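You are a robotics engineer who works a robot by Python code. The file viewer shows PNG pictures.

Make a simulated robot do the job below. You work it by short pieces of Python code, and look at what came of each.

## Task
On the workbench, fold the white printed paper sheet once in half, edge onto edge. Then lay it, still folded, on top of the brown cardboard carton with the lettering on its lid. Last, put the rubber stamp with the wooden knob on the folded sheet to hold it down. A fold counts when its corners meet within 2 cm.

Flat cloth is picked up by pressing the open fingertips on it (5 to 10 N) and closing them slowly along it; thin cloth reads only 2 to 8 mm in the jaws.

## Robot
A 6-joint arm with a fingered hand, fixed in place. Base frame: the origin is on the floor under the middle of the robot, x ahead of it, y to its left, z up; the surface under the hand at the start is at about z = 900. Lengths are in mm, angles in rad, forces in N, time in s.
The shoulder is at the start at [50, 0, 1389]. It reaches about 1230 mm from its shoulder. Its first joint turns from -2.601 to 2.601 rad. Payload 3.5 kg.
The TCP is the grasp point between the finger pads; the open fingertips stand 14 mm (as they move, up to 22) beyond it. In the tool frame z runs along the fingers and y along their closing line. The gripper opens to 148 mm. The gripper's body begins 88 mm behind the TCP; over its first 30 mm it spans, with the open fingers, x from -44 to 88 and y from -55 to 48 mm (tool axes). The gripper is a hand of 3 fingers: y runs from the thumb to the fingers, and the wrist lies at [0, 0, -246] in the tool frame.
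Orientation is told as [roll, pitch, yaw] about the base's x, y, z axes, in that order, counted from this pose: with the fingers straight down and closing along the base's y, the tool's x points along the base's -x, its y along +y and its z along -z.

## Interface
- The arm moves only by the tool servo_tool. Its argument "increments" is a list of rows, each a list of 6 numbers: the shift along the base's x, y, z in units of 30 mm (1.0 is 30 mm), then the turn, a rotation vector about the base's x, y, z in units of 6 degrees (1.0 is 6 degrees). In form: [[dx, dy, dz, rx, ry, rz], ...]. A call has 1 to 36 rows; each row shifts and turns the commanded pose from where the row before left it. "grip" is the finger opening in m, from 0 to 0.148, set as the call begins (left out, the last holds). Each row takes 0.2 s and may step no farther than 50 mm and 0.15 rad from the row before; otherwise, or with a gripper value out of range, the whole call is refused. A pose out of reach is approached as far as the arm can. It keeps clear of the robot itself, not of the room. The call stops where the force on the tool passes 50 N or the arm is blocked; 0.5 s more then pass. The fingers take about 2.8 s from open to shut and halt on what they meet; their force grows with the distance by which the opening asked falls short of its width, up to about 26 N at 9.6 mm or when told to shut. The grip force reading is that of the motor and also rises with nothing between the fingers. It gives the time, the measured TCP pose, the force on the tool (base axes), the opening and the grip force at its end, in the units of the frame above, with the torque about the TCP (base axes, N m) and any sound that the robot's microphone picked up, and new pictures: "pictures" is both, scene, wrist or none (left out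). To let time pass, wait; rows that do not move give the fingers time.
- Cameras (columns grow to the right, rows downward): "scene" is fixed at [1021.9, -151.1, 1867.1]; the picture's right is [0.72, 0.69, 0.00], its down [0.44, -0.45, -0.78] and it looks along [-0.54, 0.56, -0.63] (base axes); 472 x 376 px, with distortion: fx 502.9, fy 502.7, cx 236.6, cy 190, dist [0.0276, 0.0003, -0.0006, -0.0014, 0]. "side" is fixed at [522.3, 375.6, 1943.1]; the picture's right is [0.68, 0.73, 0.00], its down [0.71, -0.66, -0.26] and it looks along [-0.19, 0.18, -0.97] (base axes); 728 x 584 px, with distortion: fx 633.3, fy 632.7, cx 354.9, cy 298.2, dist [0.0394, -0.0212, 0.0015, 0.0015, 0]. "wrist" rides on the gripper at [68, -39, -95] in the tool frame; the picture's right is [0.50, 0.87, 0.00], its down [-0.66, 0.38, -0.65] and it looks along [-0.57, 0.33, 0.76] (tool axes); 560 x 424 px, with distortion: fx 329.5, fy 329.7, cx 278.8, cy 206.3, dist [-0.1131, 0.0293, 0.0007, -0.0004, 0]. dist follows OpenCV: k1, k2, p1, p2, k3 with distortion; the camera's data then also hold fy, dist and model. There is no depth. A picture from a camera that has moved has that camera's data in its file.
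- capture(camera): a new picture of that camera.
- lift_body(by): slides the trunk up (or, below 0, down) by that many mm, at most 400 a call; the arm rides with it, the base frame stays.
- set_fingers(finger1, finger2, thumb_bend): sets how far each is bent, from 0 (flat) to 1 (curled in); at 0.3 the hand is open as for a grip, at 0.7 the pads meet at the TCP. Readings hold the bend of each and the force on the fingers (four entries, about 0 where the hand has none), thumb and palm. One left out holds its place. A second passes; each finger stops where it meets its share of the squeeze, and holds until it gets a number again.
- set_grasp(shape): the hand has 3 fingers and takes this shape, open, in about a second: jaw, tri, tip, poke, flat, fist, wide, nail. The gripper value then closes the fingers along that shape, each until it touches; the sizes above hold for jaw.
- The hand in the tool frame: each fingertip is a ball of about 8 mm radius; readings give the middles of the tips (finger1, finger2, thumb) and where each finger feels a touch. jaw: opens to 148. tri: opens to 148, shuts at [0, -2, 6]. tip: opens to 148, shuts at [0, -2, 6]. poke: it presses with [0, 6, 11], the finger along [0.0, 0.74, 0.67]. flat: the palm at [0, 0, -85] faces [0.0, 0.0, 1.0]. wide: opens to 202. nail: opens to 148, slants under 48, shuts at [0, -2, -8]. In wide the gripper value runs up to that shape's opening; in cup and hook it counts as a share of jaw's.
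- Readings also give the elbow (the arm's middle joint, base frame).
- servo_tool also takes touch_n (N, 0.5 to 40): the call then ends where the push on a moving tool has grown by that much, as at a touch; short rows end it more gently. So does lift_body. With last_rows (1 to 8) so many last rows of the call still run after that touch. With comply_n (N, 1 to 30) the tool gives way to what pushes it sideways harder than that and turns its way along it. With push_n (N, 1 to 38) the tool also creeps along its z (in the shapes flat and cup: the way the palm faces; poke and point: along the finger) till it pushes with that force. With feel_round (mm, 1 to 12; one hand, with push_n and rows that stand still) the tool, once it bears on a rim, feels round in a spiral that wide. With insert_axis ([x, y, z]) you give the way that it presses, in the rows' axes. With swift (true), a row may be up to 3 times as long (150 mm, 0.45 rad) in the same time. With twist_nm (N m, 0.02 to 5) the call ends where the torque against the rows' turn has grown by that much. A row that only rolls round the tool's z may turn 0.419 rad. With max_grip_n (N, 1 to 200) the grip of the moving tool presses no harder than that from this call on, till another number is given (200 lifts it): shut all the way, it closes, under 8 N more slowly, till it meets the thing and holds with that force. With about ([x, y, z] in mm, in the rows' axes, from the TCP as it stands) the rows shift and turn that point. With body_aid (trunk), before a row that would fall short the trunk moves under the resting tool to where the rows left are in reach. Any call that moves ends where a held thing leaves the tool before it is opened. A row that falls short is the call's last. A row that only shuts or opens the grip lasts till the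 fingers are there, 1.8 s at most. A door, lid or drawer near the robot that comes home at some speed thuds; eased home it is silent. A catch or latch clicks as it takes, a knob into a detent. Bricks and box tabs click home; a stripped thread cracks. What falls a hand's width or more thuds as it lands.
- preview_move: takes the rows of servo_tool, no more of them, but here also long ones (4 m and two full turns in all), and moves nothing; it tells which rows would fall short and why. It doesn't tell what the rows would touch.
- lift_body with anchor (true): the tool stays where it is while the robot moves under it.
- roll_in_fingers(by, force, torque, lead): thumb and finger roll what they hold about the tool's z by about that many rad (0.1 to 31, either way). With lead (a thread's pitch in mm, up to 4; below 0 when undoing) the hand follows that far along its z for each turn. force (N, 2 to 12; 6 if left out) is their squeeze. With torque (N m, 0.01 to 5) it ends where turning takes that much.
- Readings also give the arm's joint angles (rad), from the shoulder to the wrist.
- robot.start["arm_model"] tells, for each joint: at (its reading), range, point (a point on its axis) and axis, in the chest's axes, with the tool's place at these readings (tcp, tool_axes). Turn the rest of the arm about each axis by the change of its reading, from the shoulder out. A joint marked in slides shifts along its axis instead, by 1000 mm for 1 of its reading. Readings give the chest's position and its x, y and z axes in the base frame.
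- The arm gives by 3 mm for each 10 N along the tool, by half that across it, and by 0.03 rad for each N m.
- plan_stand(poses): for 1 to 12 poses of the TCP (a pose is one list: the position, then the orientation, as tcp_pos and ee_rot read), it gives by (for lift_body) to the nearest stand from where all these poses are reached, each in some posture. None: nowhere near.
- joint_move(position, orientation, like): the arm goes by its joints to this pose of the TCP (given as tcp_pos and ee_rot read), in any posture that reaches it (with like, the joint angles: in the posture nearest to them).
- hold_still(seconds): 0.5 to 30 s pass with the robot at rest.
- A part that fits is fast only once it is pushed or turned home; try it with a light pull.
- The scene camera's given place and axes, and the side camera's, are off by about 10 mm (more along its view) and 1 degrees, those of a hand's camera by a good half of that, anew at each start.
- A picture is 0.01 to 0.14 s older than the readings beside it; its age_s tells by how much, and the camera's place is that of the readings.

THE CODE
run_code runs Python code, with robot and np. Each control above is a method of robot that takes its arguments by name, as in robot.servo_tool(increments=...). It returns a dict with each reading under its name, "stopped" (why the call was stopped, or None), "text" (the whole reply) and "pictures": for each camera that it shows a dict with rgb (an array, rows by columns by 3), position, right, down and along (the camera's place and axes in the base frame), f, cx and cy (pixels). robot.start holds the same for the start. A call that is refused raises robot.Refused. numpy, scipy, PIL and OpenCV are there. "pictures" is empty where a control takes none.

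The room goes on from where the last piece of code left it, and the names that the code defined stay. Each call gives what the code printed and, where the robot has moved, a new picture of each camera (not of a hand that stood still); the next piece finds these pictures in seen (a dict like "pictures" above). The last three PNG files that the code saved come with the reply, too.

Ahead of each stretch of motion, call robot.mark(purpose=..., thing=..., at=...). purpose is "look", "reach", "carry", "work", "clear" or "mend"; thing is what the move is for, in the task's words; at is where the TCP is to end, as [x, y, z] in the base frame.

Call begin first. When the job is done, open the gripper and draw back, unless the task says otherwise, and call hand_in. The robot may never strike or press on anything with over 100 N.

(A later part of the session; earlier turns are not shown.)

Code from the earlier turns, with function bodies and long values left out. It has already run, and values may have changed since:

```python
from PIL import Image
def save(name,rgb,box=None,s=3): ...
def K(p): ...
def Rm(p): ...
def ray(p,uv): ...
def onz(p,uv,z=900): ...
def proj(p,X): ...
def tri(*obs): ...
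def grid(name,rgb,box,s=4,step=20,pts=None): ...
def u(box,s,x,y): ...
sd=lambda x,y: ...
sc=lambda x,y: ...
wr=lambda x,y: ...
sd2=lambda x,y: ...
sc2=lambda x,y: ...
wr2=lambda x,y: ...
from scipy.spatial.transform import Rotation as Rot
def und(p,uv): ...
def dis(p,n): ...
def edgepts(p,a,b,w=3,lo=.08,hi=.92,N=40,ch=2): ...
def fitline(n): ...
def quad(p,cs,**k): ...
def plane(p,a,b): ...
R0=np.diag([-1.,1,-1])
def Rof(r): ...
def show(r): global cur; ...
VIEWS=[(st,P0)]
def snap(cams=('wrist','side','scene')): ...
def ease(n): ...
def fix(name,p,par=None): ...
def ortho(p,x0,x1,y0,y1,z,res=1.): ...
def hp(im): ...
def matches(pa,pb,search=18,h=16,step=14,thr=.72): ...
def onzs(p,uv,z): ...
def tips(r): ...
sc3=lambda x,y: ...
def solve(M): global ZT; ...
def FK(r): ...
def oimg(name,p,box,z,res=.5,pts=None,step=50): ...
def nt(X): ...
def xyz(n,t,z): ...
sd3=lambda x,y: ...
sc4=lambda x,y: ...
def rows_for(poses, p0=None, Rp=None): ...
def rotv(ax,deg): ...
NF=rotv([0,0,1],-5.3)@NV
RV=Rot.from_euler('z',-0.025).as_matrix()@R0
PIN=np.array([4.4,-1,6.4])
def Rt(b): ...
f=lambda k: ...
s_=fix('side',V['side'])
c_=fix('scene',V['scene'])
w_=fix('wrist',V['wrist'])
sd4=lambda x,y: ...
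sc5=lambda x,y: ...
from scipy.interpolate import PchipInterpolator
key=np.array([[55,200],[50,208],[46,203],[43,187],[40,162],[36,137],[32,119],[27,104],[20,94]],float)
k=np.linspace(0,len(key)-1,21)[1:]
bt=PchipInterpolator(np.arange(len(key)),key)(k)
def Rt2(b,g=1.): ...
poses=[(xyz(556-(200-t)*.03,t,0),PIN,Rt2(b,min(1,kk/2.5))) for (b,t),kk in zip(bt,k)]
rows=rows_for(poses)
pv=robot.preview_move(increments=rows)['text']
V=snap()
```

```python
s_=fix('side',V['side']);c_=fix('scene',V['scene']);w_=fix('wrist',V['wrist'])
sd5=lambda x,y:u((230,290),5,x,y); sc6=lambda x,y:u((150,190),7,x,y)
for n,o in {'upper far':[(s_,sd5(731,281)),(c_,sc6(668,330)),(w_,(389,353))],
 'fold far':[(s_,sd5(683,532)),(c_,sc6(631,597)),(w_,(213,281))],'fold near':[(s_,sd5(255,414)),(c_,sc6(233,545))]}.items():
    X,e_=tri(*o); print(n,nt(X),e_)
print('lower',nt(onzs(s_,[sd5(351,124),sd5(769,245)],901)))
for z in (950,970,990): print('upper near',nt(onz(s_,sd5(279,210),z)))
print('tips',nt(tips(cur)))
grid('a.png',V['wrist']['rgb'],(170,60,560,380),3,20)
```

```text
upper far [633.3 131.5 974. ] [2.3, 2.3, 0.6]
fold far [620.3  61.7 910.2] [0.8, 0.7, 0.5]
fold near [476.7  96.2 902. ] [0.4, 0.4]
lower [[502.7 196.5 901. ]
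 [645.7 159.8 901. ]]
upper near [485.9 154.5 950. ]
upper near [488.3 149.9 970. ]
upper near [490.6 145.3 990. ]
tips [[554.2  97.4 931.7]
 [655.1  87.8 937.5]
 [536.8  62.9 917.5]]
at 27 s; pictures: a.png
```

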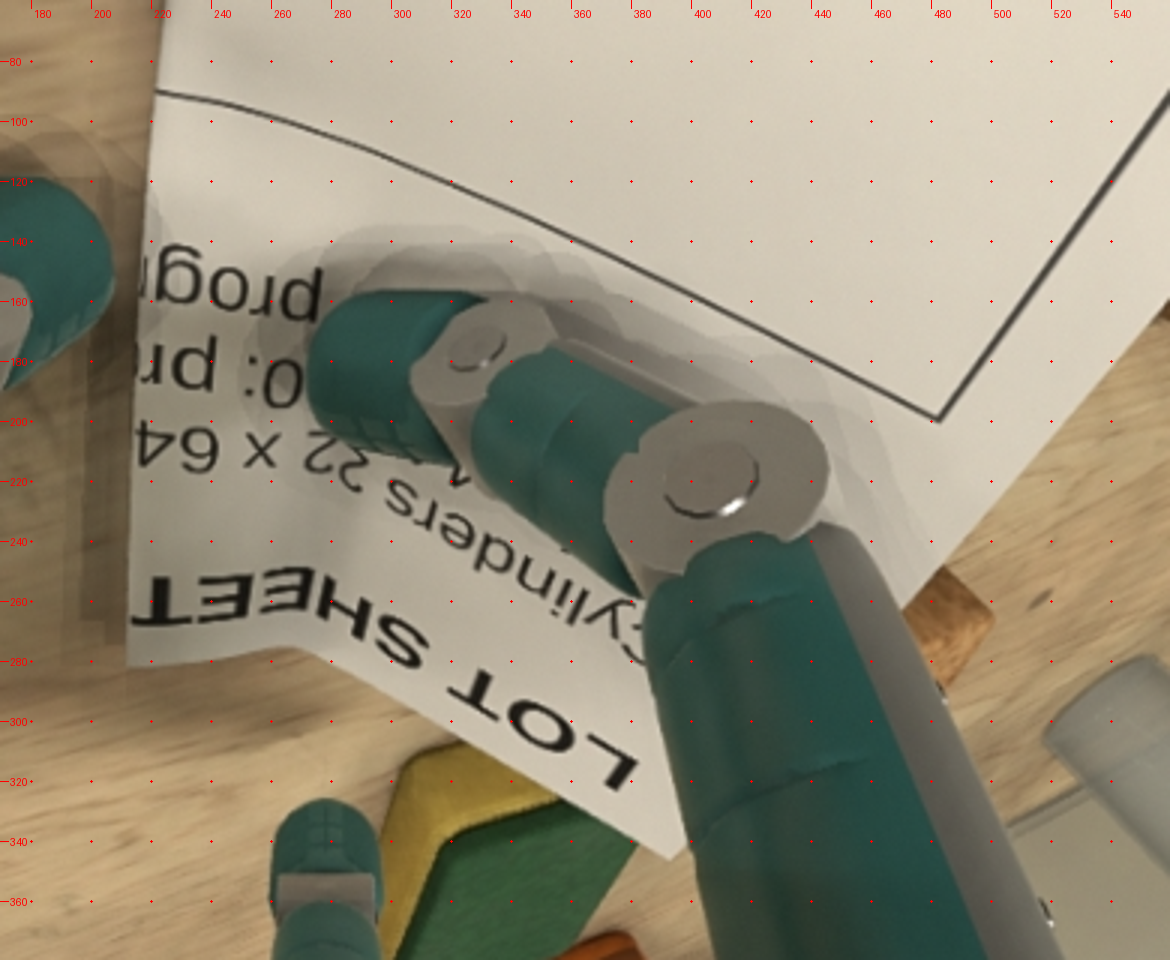

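```python
F1=np.array(cur['fingertips'][0]); a=tips(cur)[0]; b=xyz(552,95,0)
s=np.cumsum(ease(8))
rows=rows_for([(a+(b-a)*k,F1,Rt2(20-25*k)) for k in s])
pv=robot.preview_move(increments=rows)['text']; print(pv); assert 'every row' in pv
robot.mark(purpose='work',thing='white printed paper sheet',at=[383,452,914])
show(robot.servo_tool(increments=rows))
show(robot.lift_body(by=-9,touch_n=12))
V=snap()
print(nt(tips(cur)))
grid('a.png',V['scene']['rgb'],(150,190,290,310),7,20)
grid('b.png',V['side']['rgb'],(230,290,440,460),5,20)
```

```text
every row is in reach
fingertips at the last pose, as now bent (base frame): [[379.0, 453.0, 914.0], [457.0, 519.0, 923.0], [393.0, 415.0, 917.0]]
{'stopped': None, 't': 29.1, 'tcp_pos': [383.9, 450.9, 921.1], 'ee_rot': [-0.077, -0.045, 0.231], 'ft_force': [-0.3, 0.5, 0.7], 'ft_torque': [-0.01, -0.04, 0.0], 'opening': 26.3, 'grip_force': 0.0, 'bend': [0.71, 0.15, 0.54], 'finger forces': [0.1, 0.0, 0.0, 0.1, 0.0, 0.0], 'fingertips': [[4.4, 2.9, 4.8], [-85.7, 49.0, -3.0], [0.1, -38.0, 6.1]], 'joint angles': [-0.972, 0.0, 0.063, 0.063, -0.087, -1.59, -0.827], "joints allow a turn about the tool's z of": [3.84, -2.094], 'chest position': [0.3, 0.7, 1165.6]}
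{'stopped': 'the force on the tool changed by as much as was asked; the commanded pose is now the measured one', 't': 30.6, 'tcp_pos': [382.8, 451.5, 912.2], 'ee_rot': [-0.08, -0.046, 0.231], 'ft_force': [0.2, 0.6, 7.9], 'ft_torque': [-0.11, -0.01, 0.04], 'opening': 23.7, 'grip_force': 1.4, 'bend': [0.73, 0.15, 0.54], 'finger forces': [0.0, 0.0, 0.1, 0.0, 2.5, 0.0], 'fingertips': [[1.5, 1.3, 1.8], [-85.7, 49.0, -3.0], [0.1, -38.0, 6.1]], 'touch': [None, None, [5.0, -41.0, 14.4]], 'joint angles': [-0.976, 0.0, 0.063, 0.063, -0.089, -1.592, -0.826], 'chest position': [-0.8, -0.4, 1154.2]}
[[552.9  92.5 910.2]
 [652.2  88.6 915.2]
 [533.7  57.9 909.2]]
at 31 s; pictures: scene, wrist, side, a.png, b.png
```

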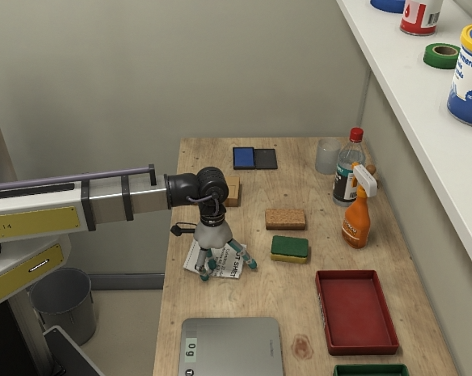

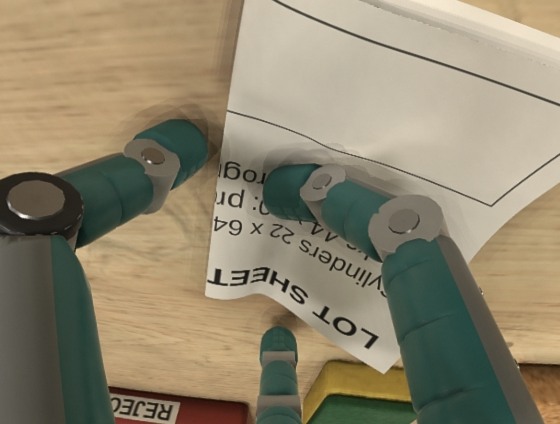

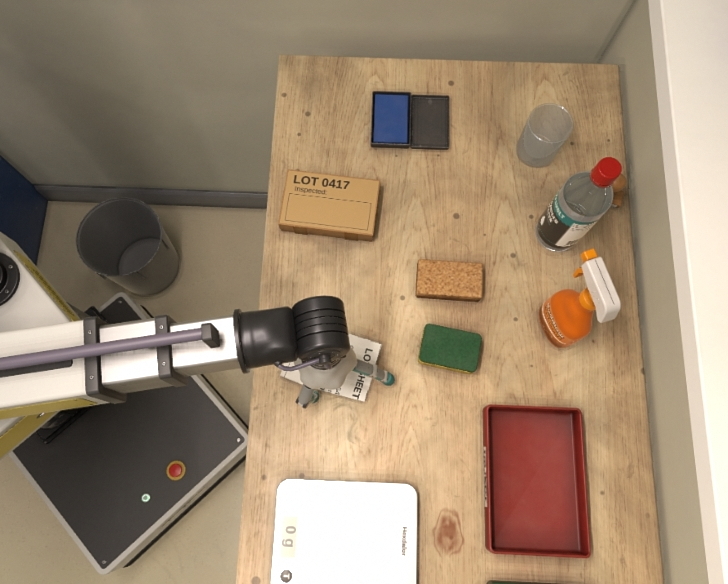

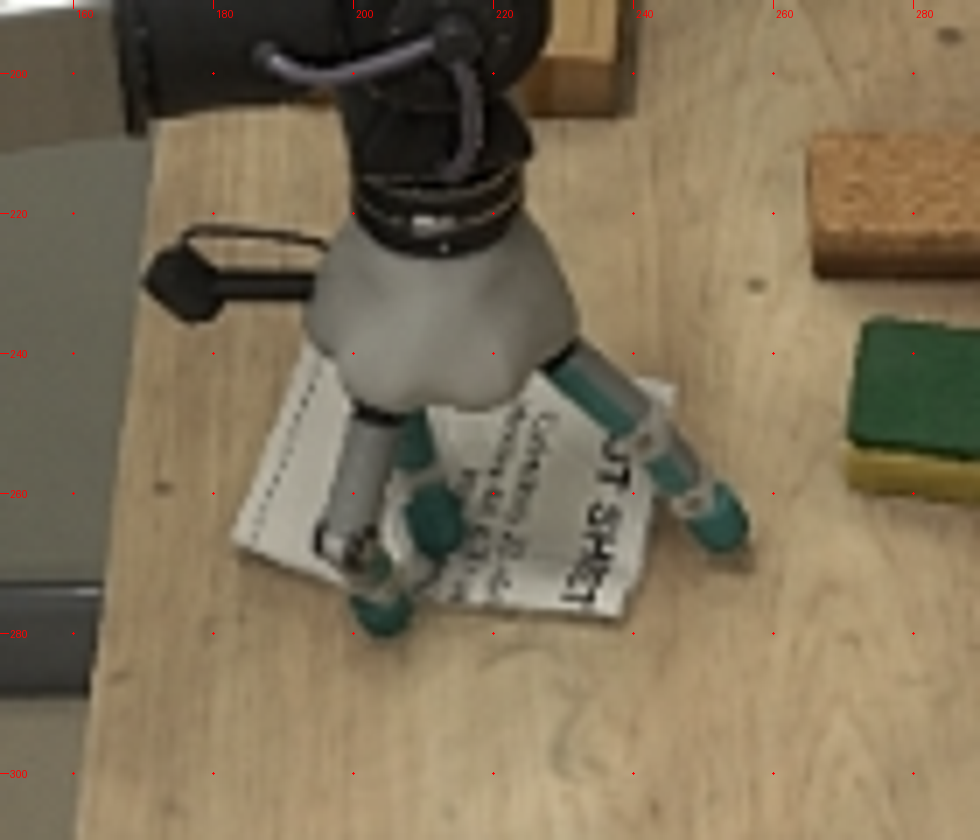

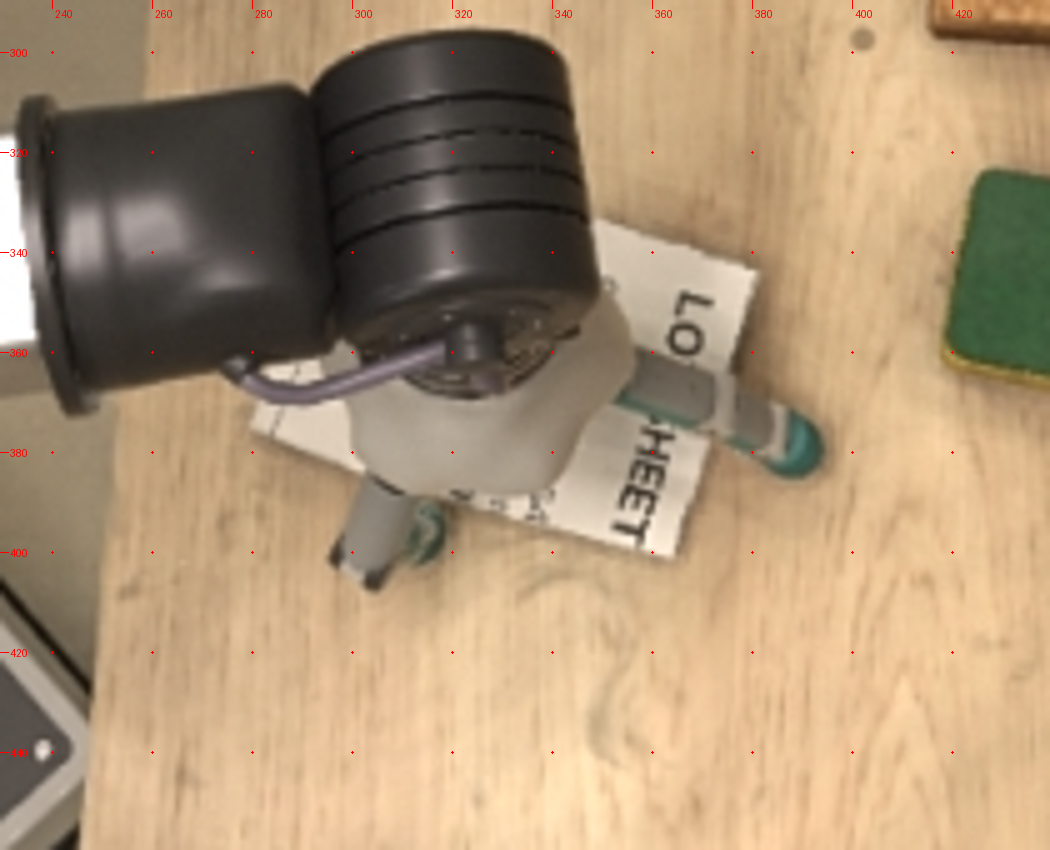

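```python
s_=fix('side',V['side']);c_=fix('scene',V['scene']);w_=fix('wrist',V['wrist'])
for n,o in {'upper far':[(s_,sd5(758,271)),(c_,sc6(675,385)),(w_,(388,373))],
 'fold far':[(s_,sd5(676,557)),(c_,sc6(621,616)),(w_,(205,299))],'fold near':[(s_,sd5(248,428)),(c_,sc6(231,543))],
 'kink':[(w_,(259,293)),(s_,sd5(697,490))]}.items():
    X,e_=tri(*o); print(n,nt(X),e_)
grid('a.png',V['wrist']['rgb'],(190,210,420,390),5,20)
grid('b.png',V['wrist']['rgb'],(330,0,560,300),4,20)
```

```text
upper far [640.2 144.4 934.5] [1.1, 0.8, 1.3]
fold far [617.7  52.8 911.7] [0.3, 1.3, 1.2]
fold near [476.2  90.2 909.7] [0.1, 0.1]
kink [624.3  77.8 902.4] [1.5, 1.5]
at 31 s; pictures: a.png, b.png
```

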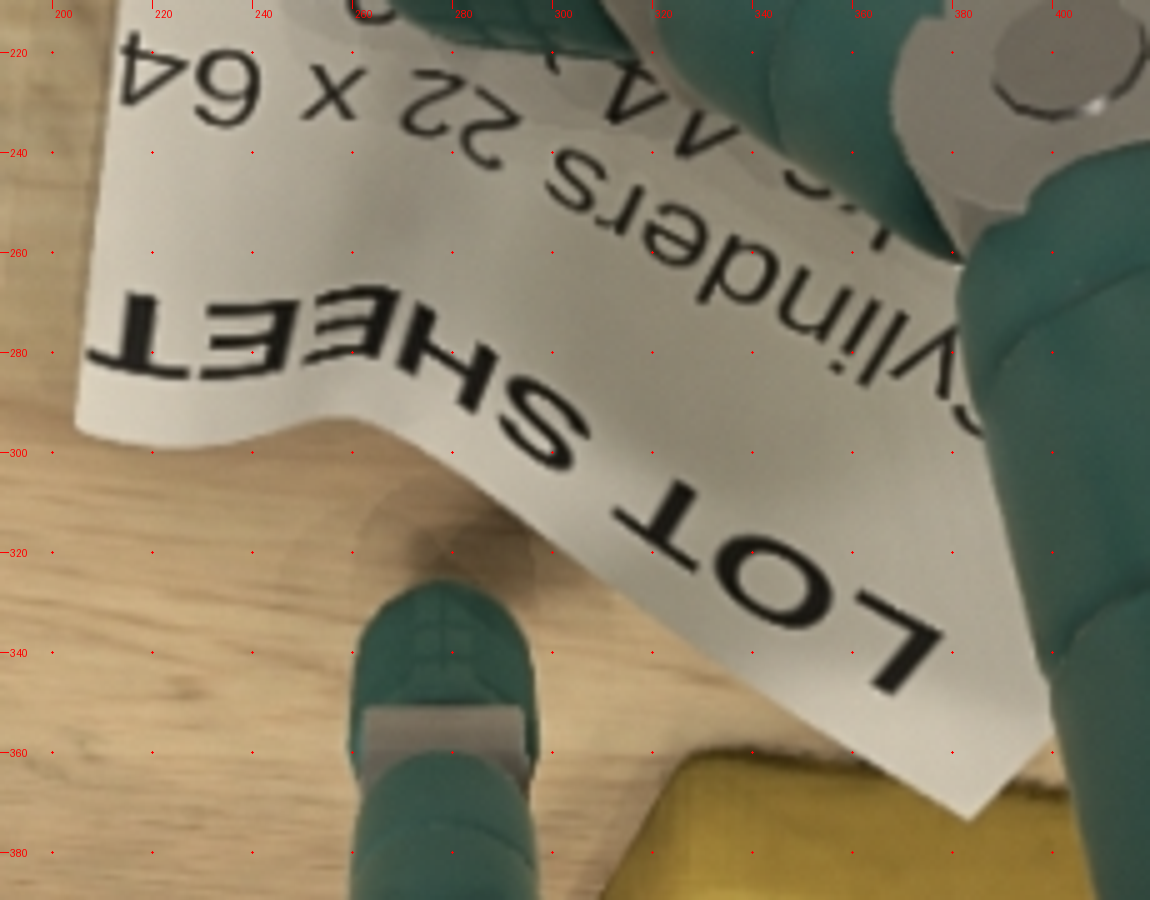

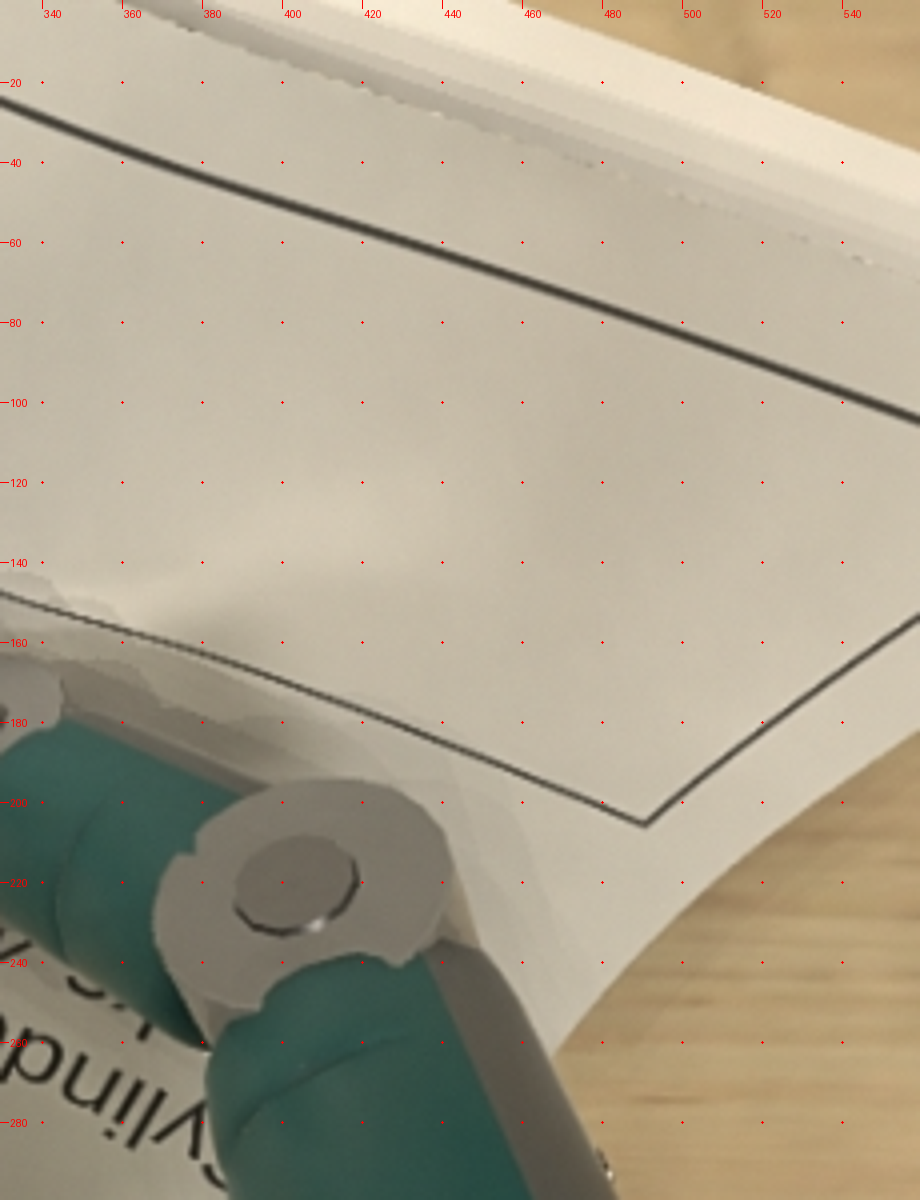

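```python
robot.mark(purpose='work',thing='white printed paper sheet',at=[383,452,945])
show(robot.lift_body(by=32))
V=snap()
print(nt(tips(cur)))
grid('a.png',V['scene']['rgb'],(150,190,290,310),7,20)
grid('b.png',V['side']['rgb'],(230,290,440,460),5,20)
```

```text
{'stopped': None, 't': 31.6, 'tcp_pos': [382.8, 451.4, 942.9], 'ee_rot': [-0.076, -0.044, 0.227], 'ft_force': [0.3, 0.7, 0.3], 'ft_torque': [0.0, 0.0, 0.01], 'opening': 26.0, 'grip_force': 0.1, 'bend': [0.71, 0.15, 0.54], 'finger forces': [0.0, 0.0, 0.0, 0.0, 0.1, 0.0], 'fingertips': [[5.1, 3.2, 4.9], [-85.7, 49.0, -3.0], [0.1, -38.0, 6.1]], 'joint angles': [-0.974, 0.0, 0.063, 0.063, -0.087, -1.59, -0.826], 'chest position': [0.9, 0.7, 1189.5]}
[[550.7  95.6 937.6]
 [652.1  88.2 945.9]
 [533.6  57.9 939.7]]
at 32 s; pictures: scene, wrist, side, a.png, b.png
```

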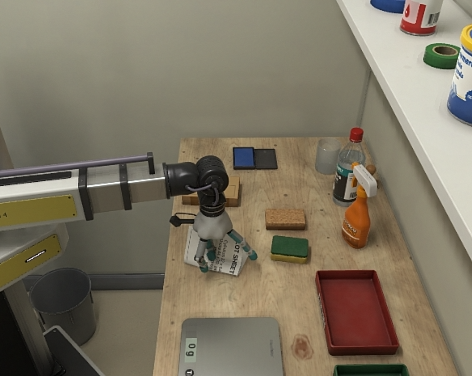

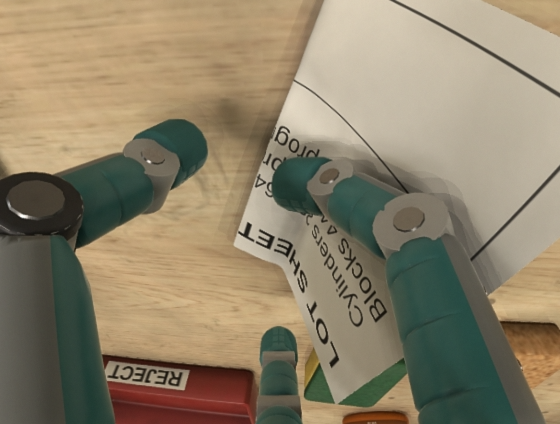

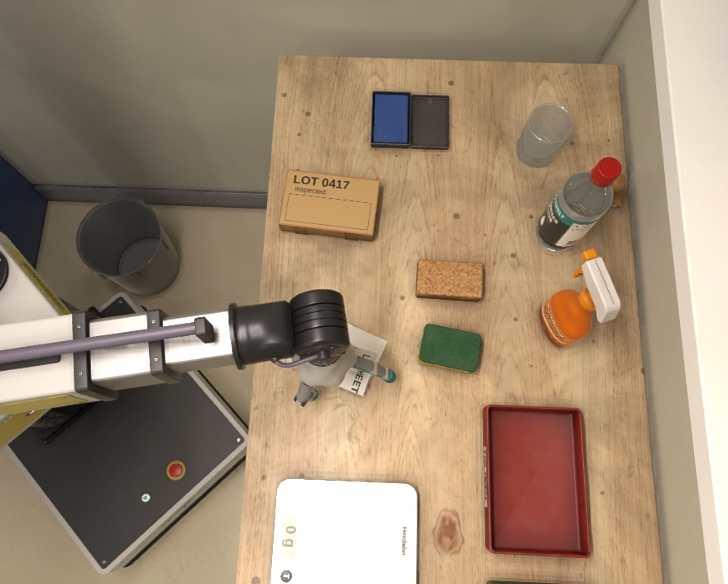

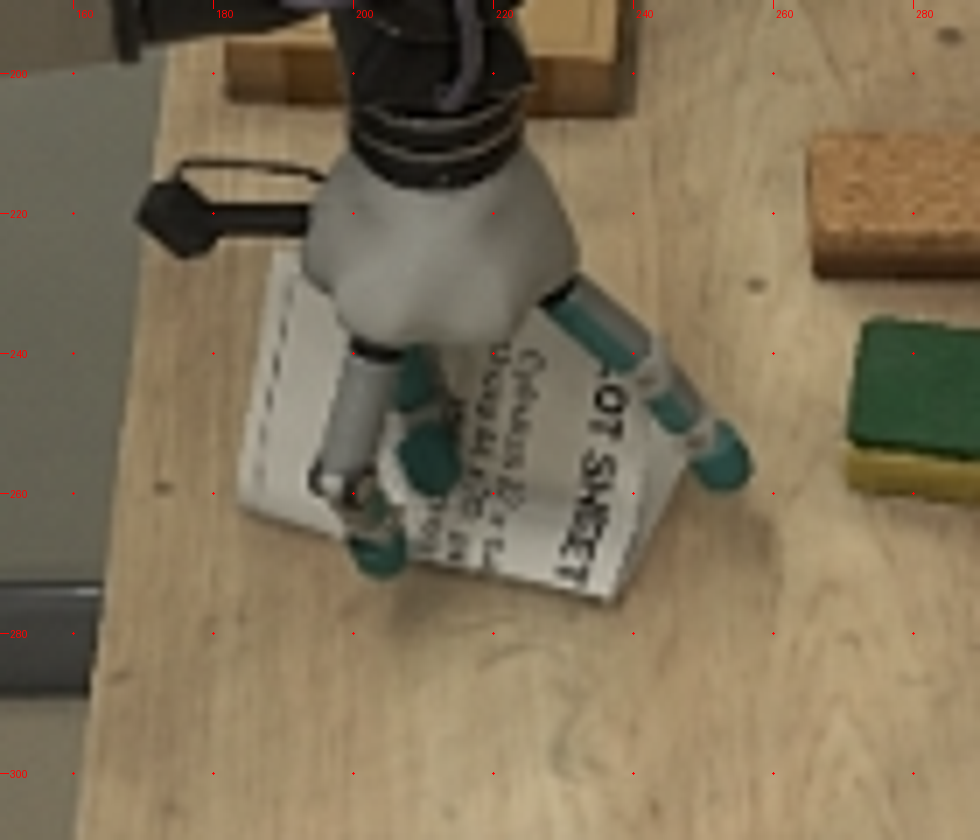

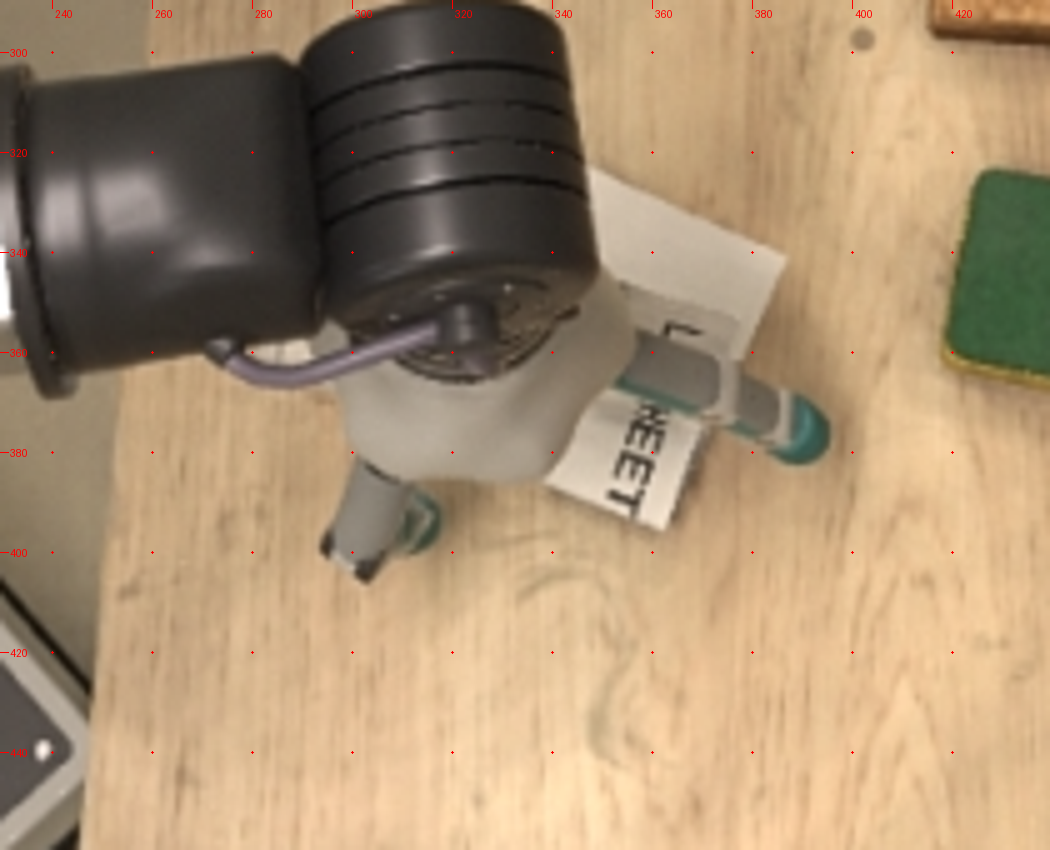

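```python
print(len(VIEWS),[ (i,v[0]['t']) for i,v in enumerate(VIEWS)])
ims=[]
for i in range(len(VIEWS)-7,len(VIEWS)):
    im=Image.fromarray(np.asarray(VIEWS[i][1]['wrist']['rgb']).astype(np.uint8)).crop((190,190,370,370)).resize((540,540),Image.BICUBIC); ims.append(im)
o=Image.new('RGB',(540*3,540*2))
for j,im in enumerate(ims[:5]+ims[-1:]): o.paste(im,(540*(j%3),540*(j//3)))
o.save('a.png')
s_=fix('side',V['side']);c_=fix('scene',V['scene']);w_=fix('wrist',V['wrist'])
for n,o in {'upper far':[(s_,sd5(738,318)),(w_,(338,404))],
 'fold far':[(s_,sd5(665,530)),(c_,sc6(613,601)),(w_,(234,245))],'kink':[(w_,(283,268)),(c_,sc6(634,510))]}.items():
    X,e_=tri(*o); print(n,nt(X),e_)
print(nt(onz(s_,sd5(787,258),901)),nt(onz(c_,sc6(240,508),902)),nt(tips(cur)))
grid('b.png',V['scene']['rgb'],(215,225,260,285),16,20)
grid('c.png',V['wrist']['rgb'],(200,0,560,424),3,20)
```

```text
13 [(0, 0.0), (1, 1.9), (2, 5.6), (3, 8.2), (4, 9.8), (5, 13.6), (6, 15.5), (7, 16.8), (8, 20.0), (9, 25.7), (10, 26.8), (11, 30.6), (12, 31.6)]
upper far [633.1 118.7 984.6] [0.9, 0.9]
fold far [614.4  61.7 908.9] [0.7, 0.7, 0.7]
kink [621.9  91.8 920.5] [1.8, 1.8]
[651.8 155.6 901. ] [477.8 114.5 902. ] [[550.7  95.6 937.6]
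 [652.1  88.2 945.9]
 [533.6  57.9 939.7]]
at 32 s; pictures: a.png, b.png, c.png
```

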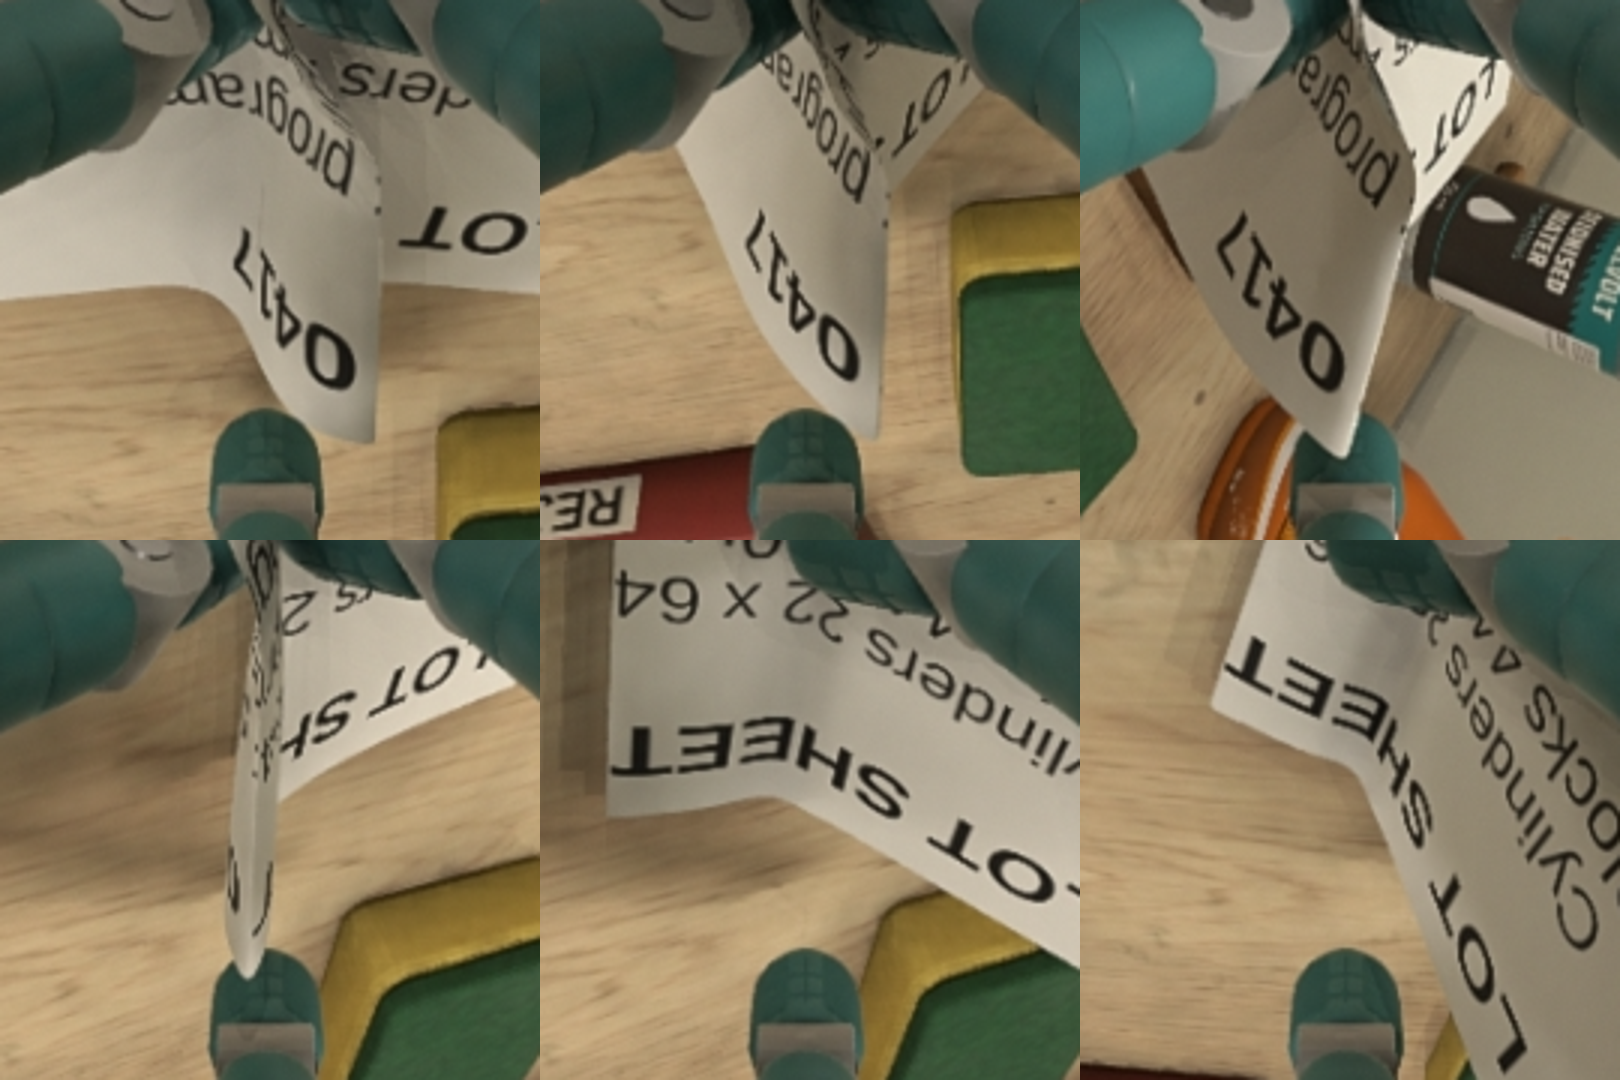

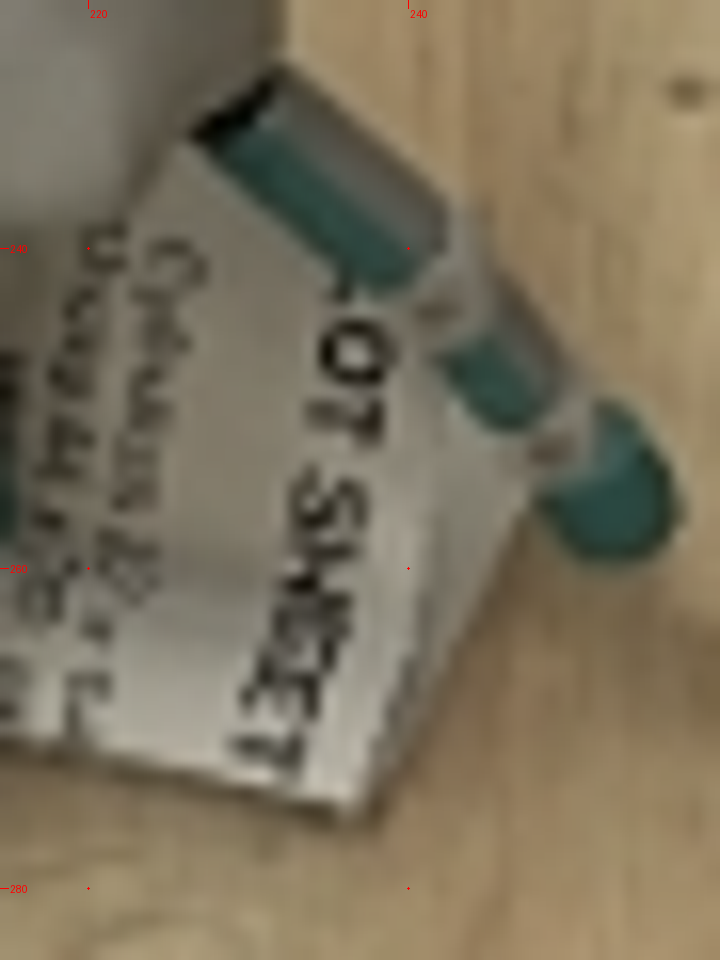

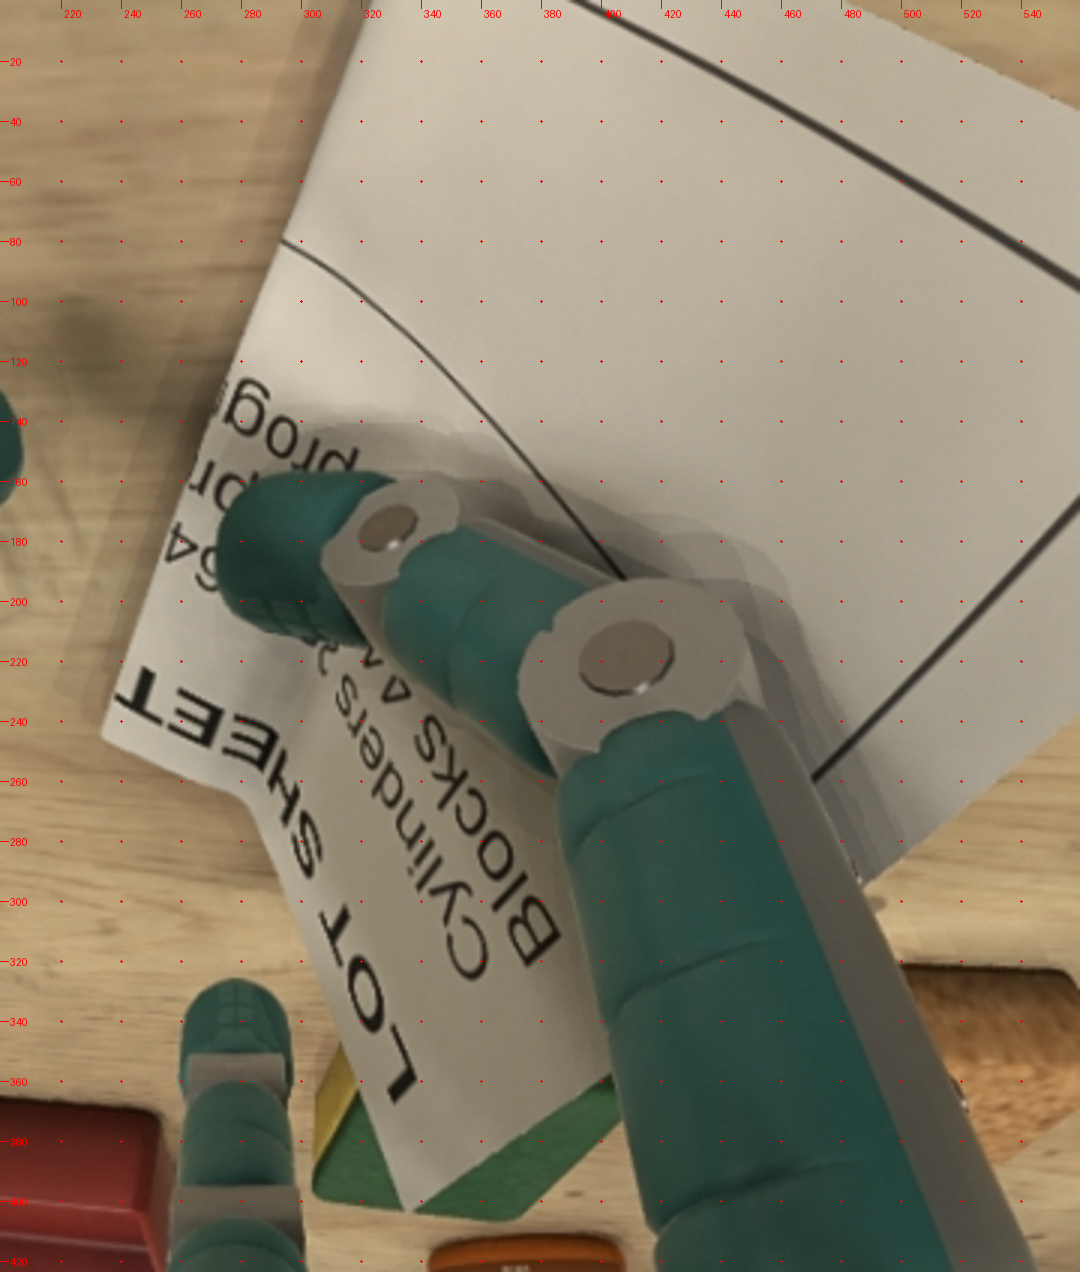

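```python
def Ryaw(d): return rotv([0,0,1],d)@R0
def slerp(Ra,Rb,k): return Rot.from_rotvec(Rot.from_matrix(Rb@Ra.T).as_rotvec()*k).as_matrix()@Ra
def path(xy,R,n,pt=(0,0,0),frm=None):
    p0,Rc=FK(cur) if frm is None else frm; pt=np.array(pt,float); a=(p0+Rc@pt)[:2]; b=np.array(xy,float)[:2]
    return [(a+(b-a)*k,pt,slerp(Rc,R,k)) for k in np.cumsum(ease(n))]
def go(poses,**k):
    rows=rows_for(poses); pv=robot.preview_move(increments=rows)['text']
    assert 'every row' in pv, pv
    return show(robot.servo_tool(increments=rows,**k))
tgt=xyz(547.5,92,0)
robot.mark(purpose='work',thing='white printed paper sheet',at=[float(tgt[0]),float(tgt[1]),916])
P=path(tgt,Ryaw(-37),12); go(P+[P[-1]]*3,grip=0.006)
V=snap()
print(nt(tips(cur)))
grid('a.png',V['scene']['rgb'],(150,190,290,310),7,20)
```

```text
{'stopped': None, 't': 34.8, 'tcp_pos': [379.0, 449.4, 942.5], 'ee_rot': [-0.006, 0.0, -0.645], 'ft_force': [0.0, 1.3, 0.0], 'mean force': [-0.14, -0.17, -0.01], 'ft_torque': [0.02, 0.0, -0.03], 'opening': 6.4, 'grip_force': 0.1, 'bend': [0.68, 0.69, 0.68], 'finger forces': [0.0, 0.0, 0.0, 0.1, 0.0, 0.1], 'fingertips': [[10.5, 5.1, 6.1], [-9.0, 4.8, 6.1], [0.1, -11.8, 6.0]], 'joint angles': [-0.941, 0.0, 0.059, 0.059, 0.0, -1.576, 0.014], "joints allow a turn about the tool's z of": [2.967, -2.967], 'chest position': [0.9, 0.7, 1189.5]}
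[[552.7 103.1 936.4]
 [555.4  83.8 936.4]
 [537.6  90.2 936.6]]
at 35 s; pictures: scene, wrist, side, a.png
```

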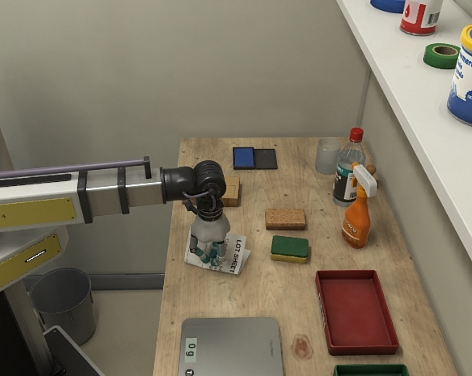

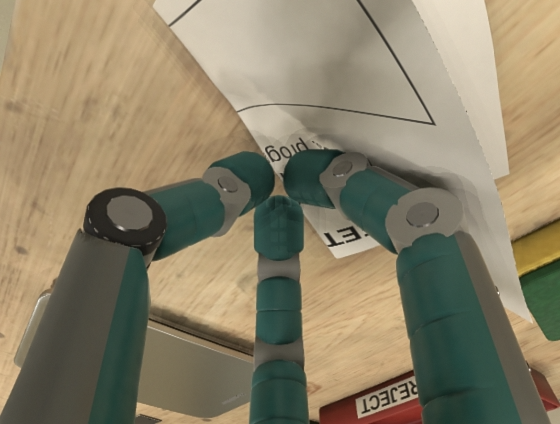

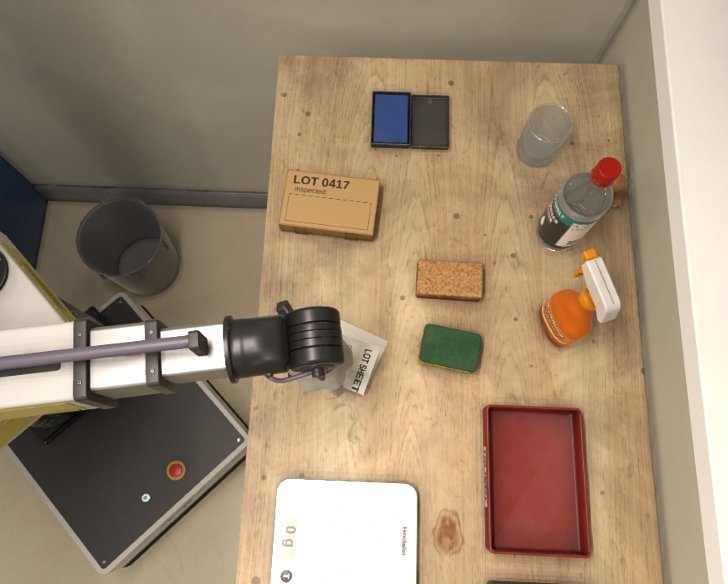

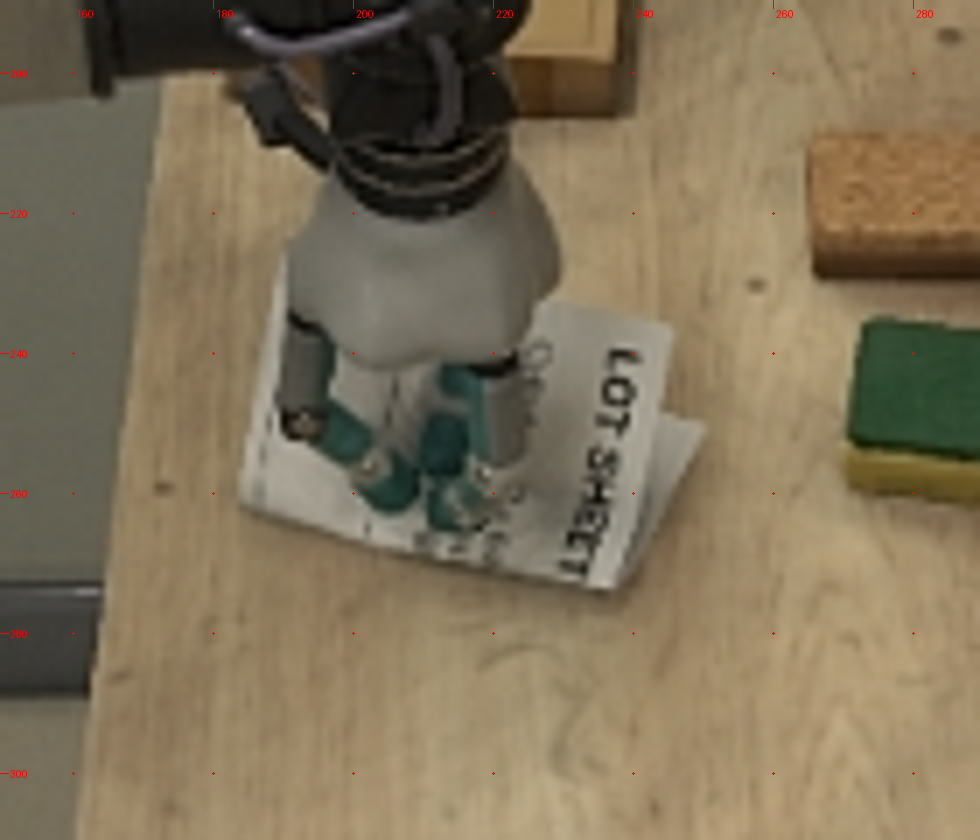

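```python
show(robot.lift_body(by=-18))
V=snap()
print(nt(tips(cur)))
s_=fix('side',V['side']);c_=fix('scene',V['scene']);w_=fix('wrist',V['wrist'])
T=tips(cur); T[:,2]=903
grid('a.png',V['scene']['rgb'],(150,190,290,310),7,20,pts=proj(c_,T))
grid('b.png',V['wrist']['rgb'],(0,0,560,424),2,40,pts=proj(w_,T))
```

```text
{'stopped': None, 't': 35.6, 'tcp_pos': [376.7, 449.7, 923.7], 'ee_rot': [-0.006, 0.0, -0.645], 'ft_force': [-0.3, -0.1, -0.2], 'ft_torque': [-0.01, 0.0, 0.02], 'opening': 6.4, 'grip_force': 0.1, 'bend': [0.68, 0.69, 0.68], 'finger forces': [0.0, 0.0, 0.0, 0.1, 0.0, 0.1], 'fingertips': [[10.5, 5.1, 6.1], [-9.0, 4.8, 6.1], [0.1, -11.8, 6.0]], 'joint angles': [-0.941, 0.0, 0.059, 0.059, 0.0, -1.576, 0.014], 'chest position': [0.1, 0.1, 1171.0]}
[[551.3 104.9 917.6]
 [554.   85.6 917.6]
 [536.2  92.  917.8]]
at 36 s; pictures: scene, wrist, side, a.png, b.png
```

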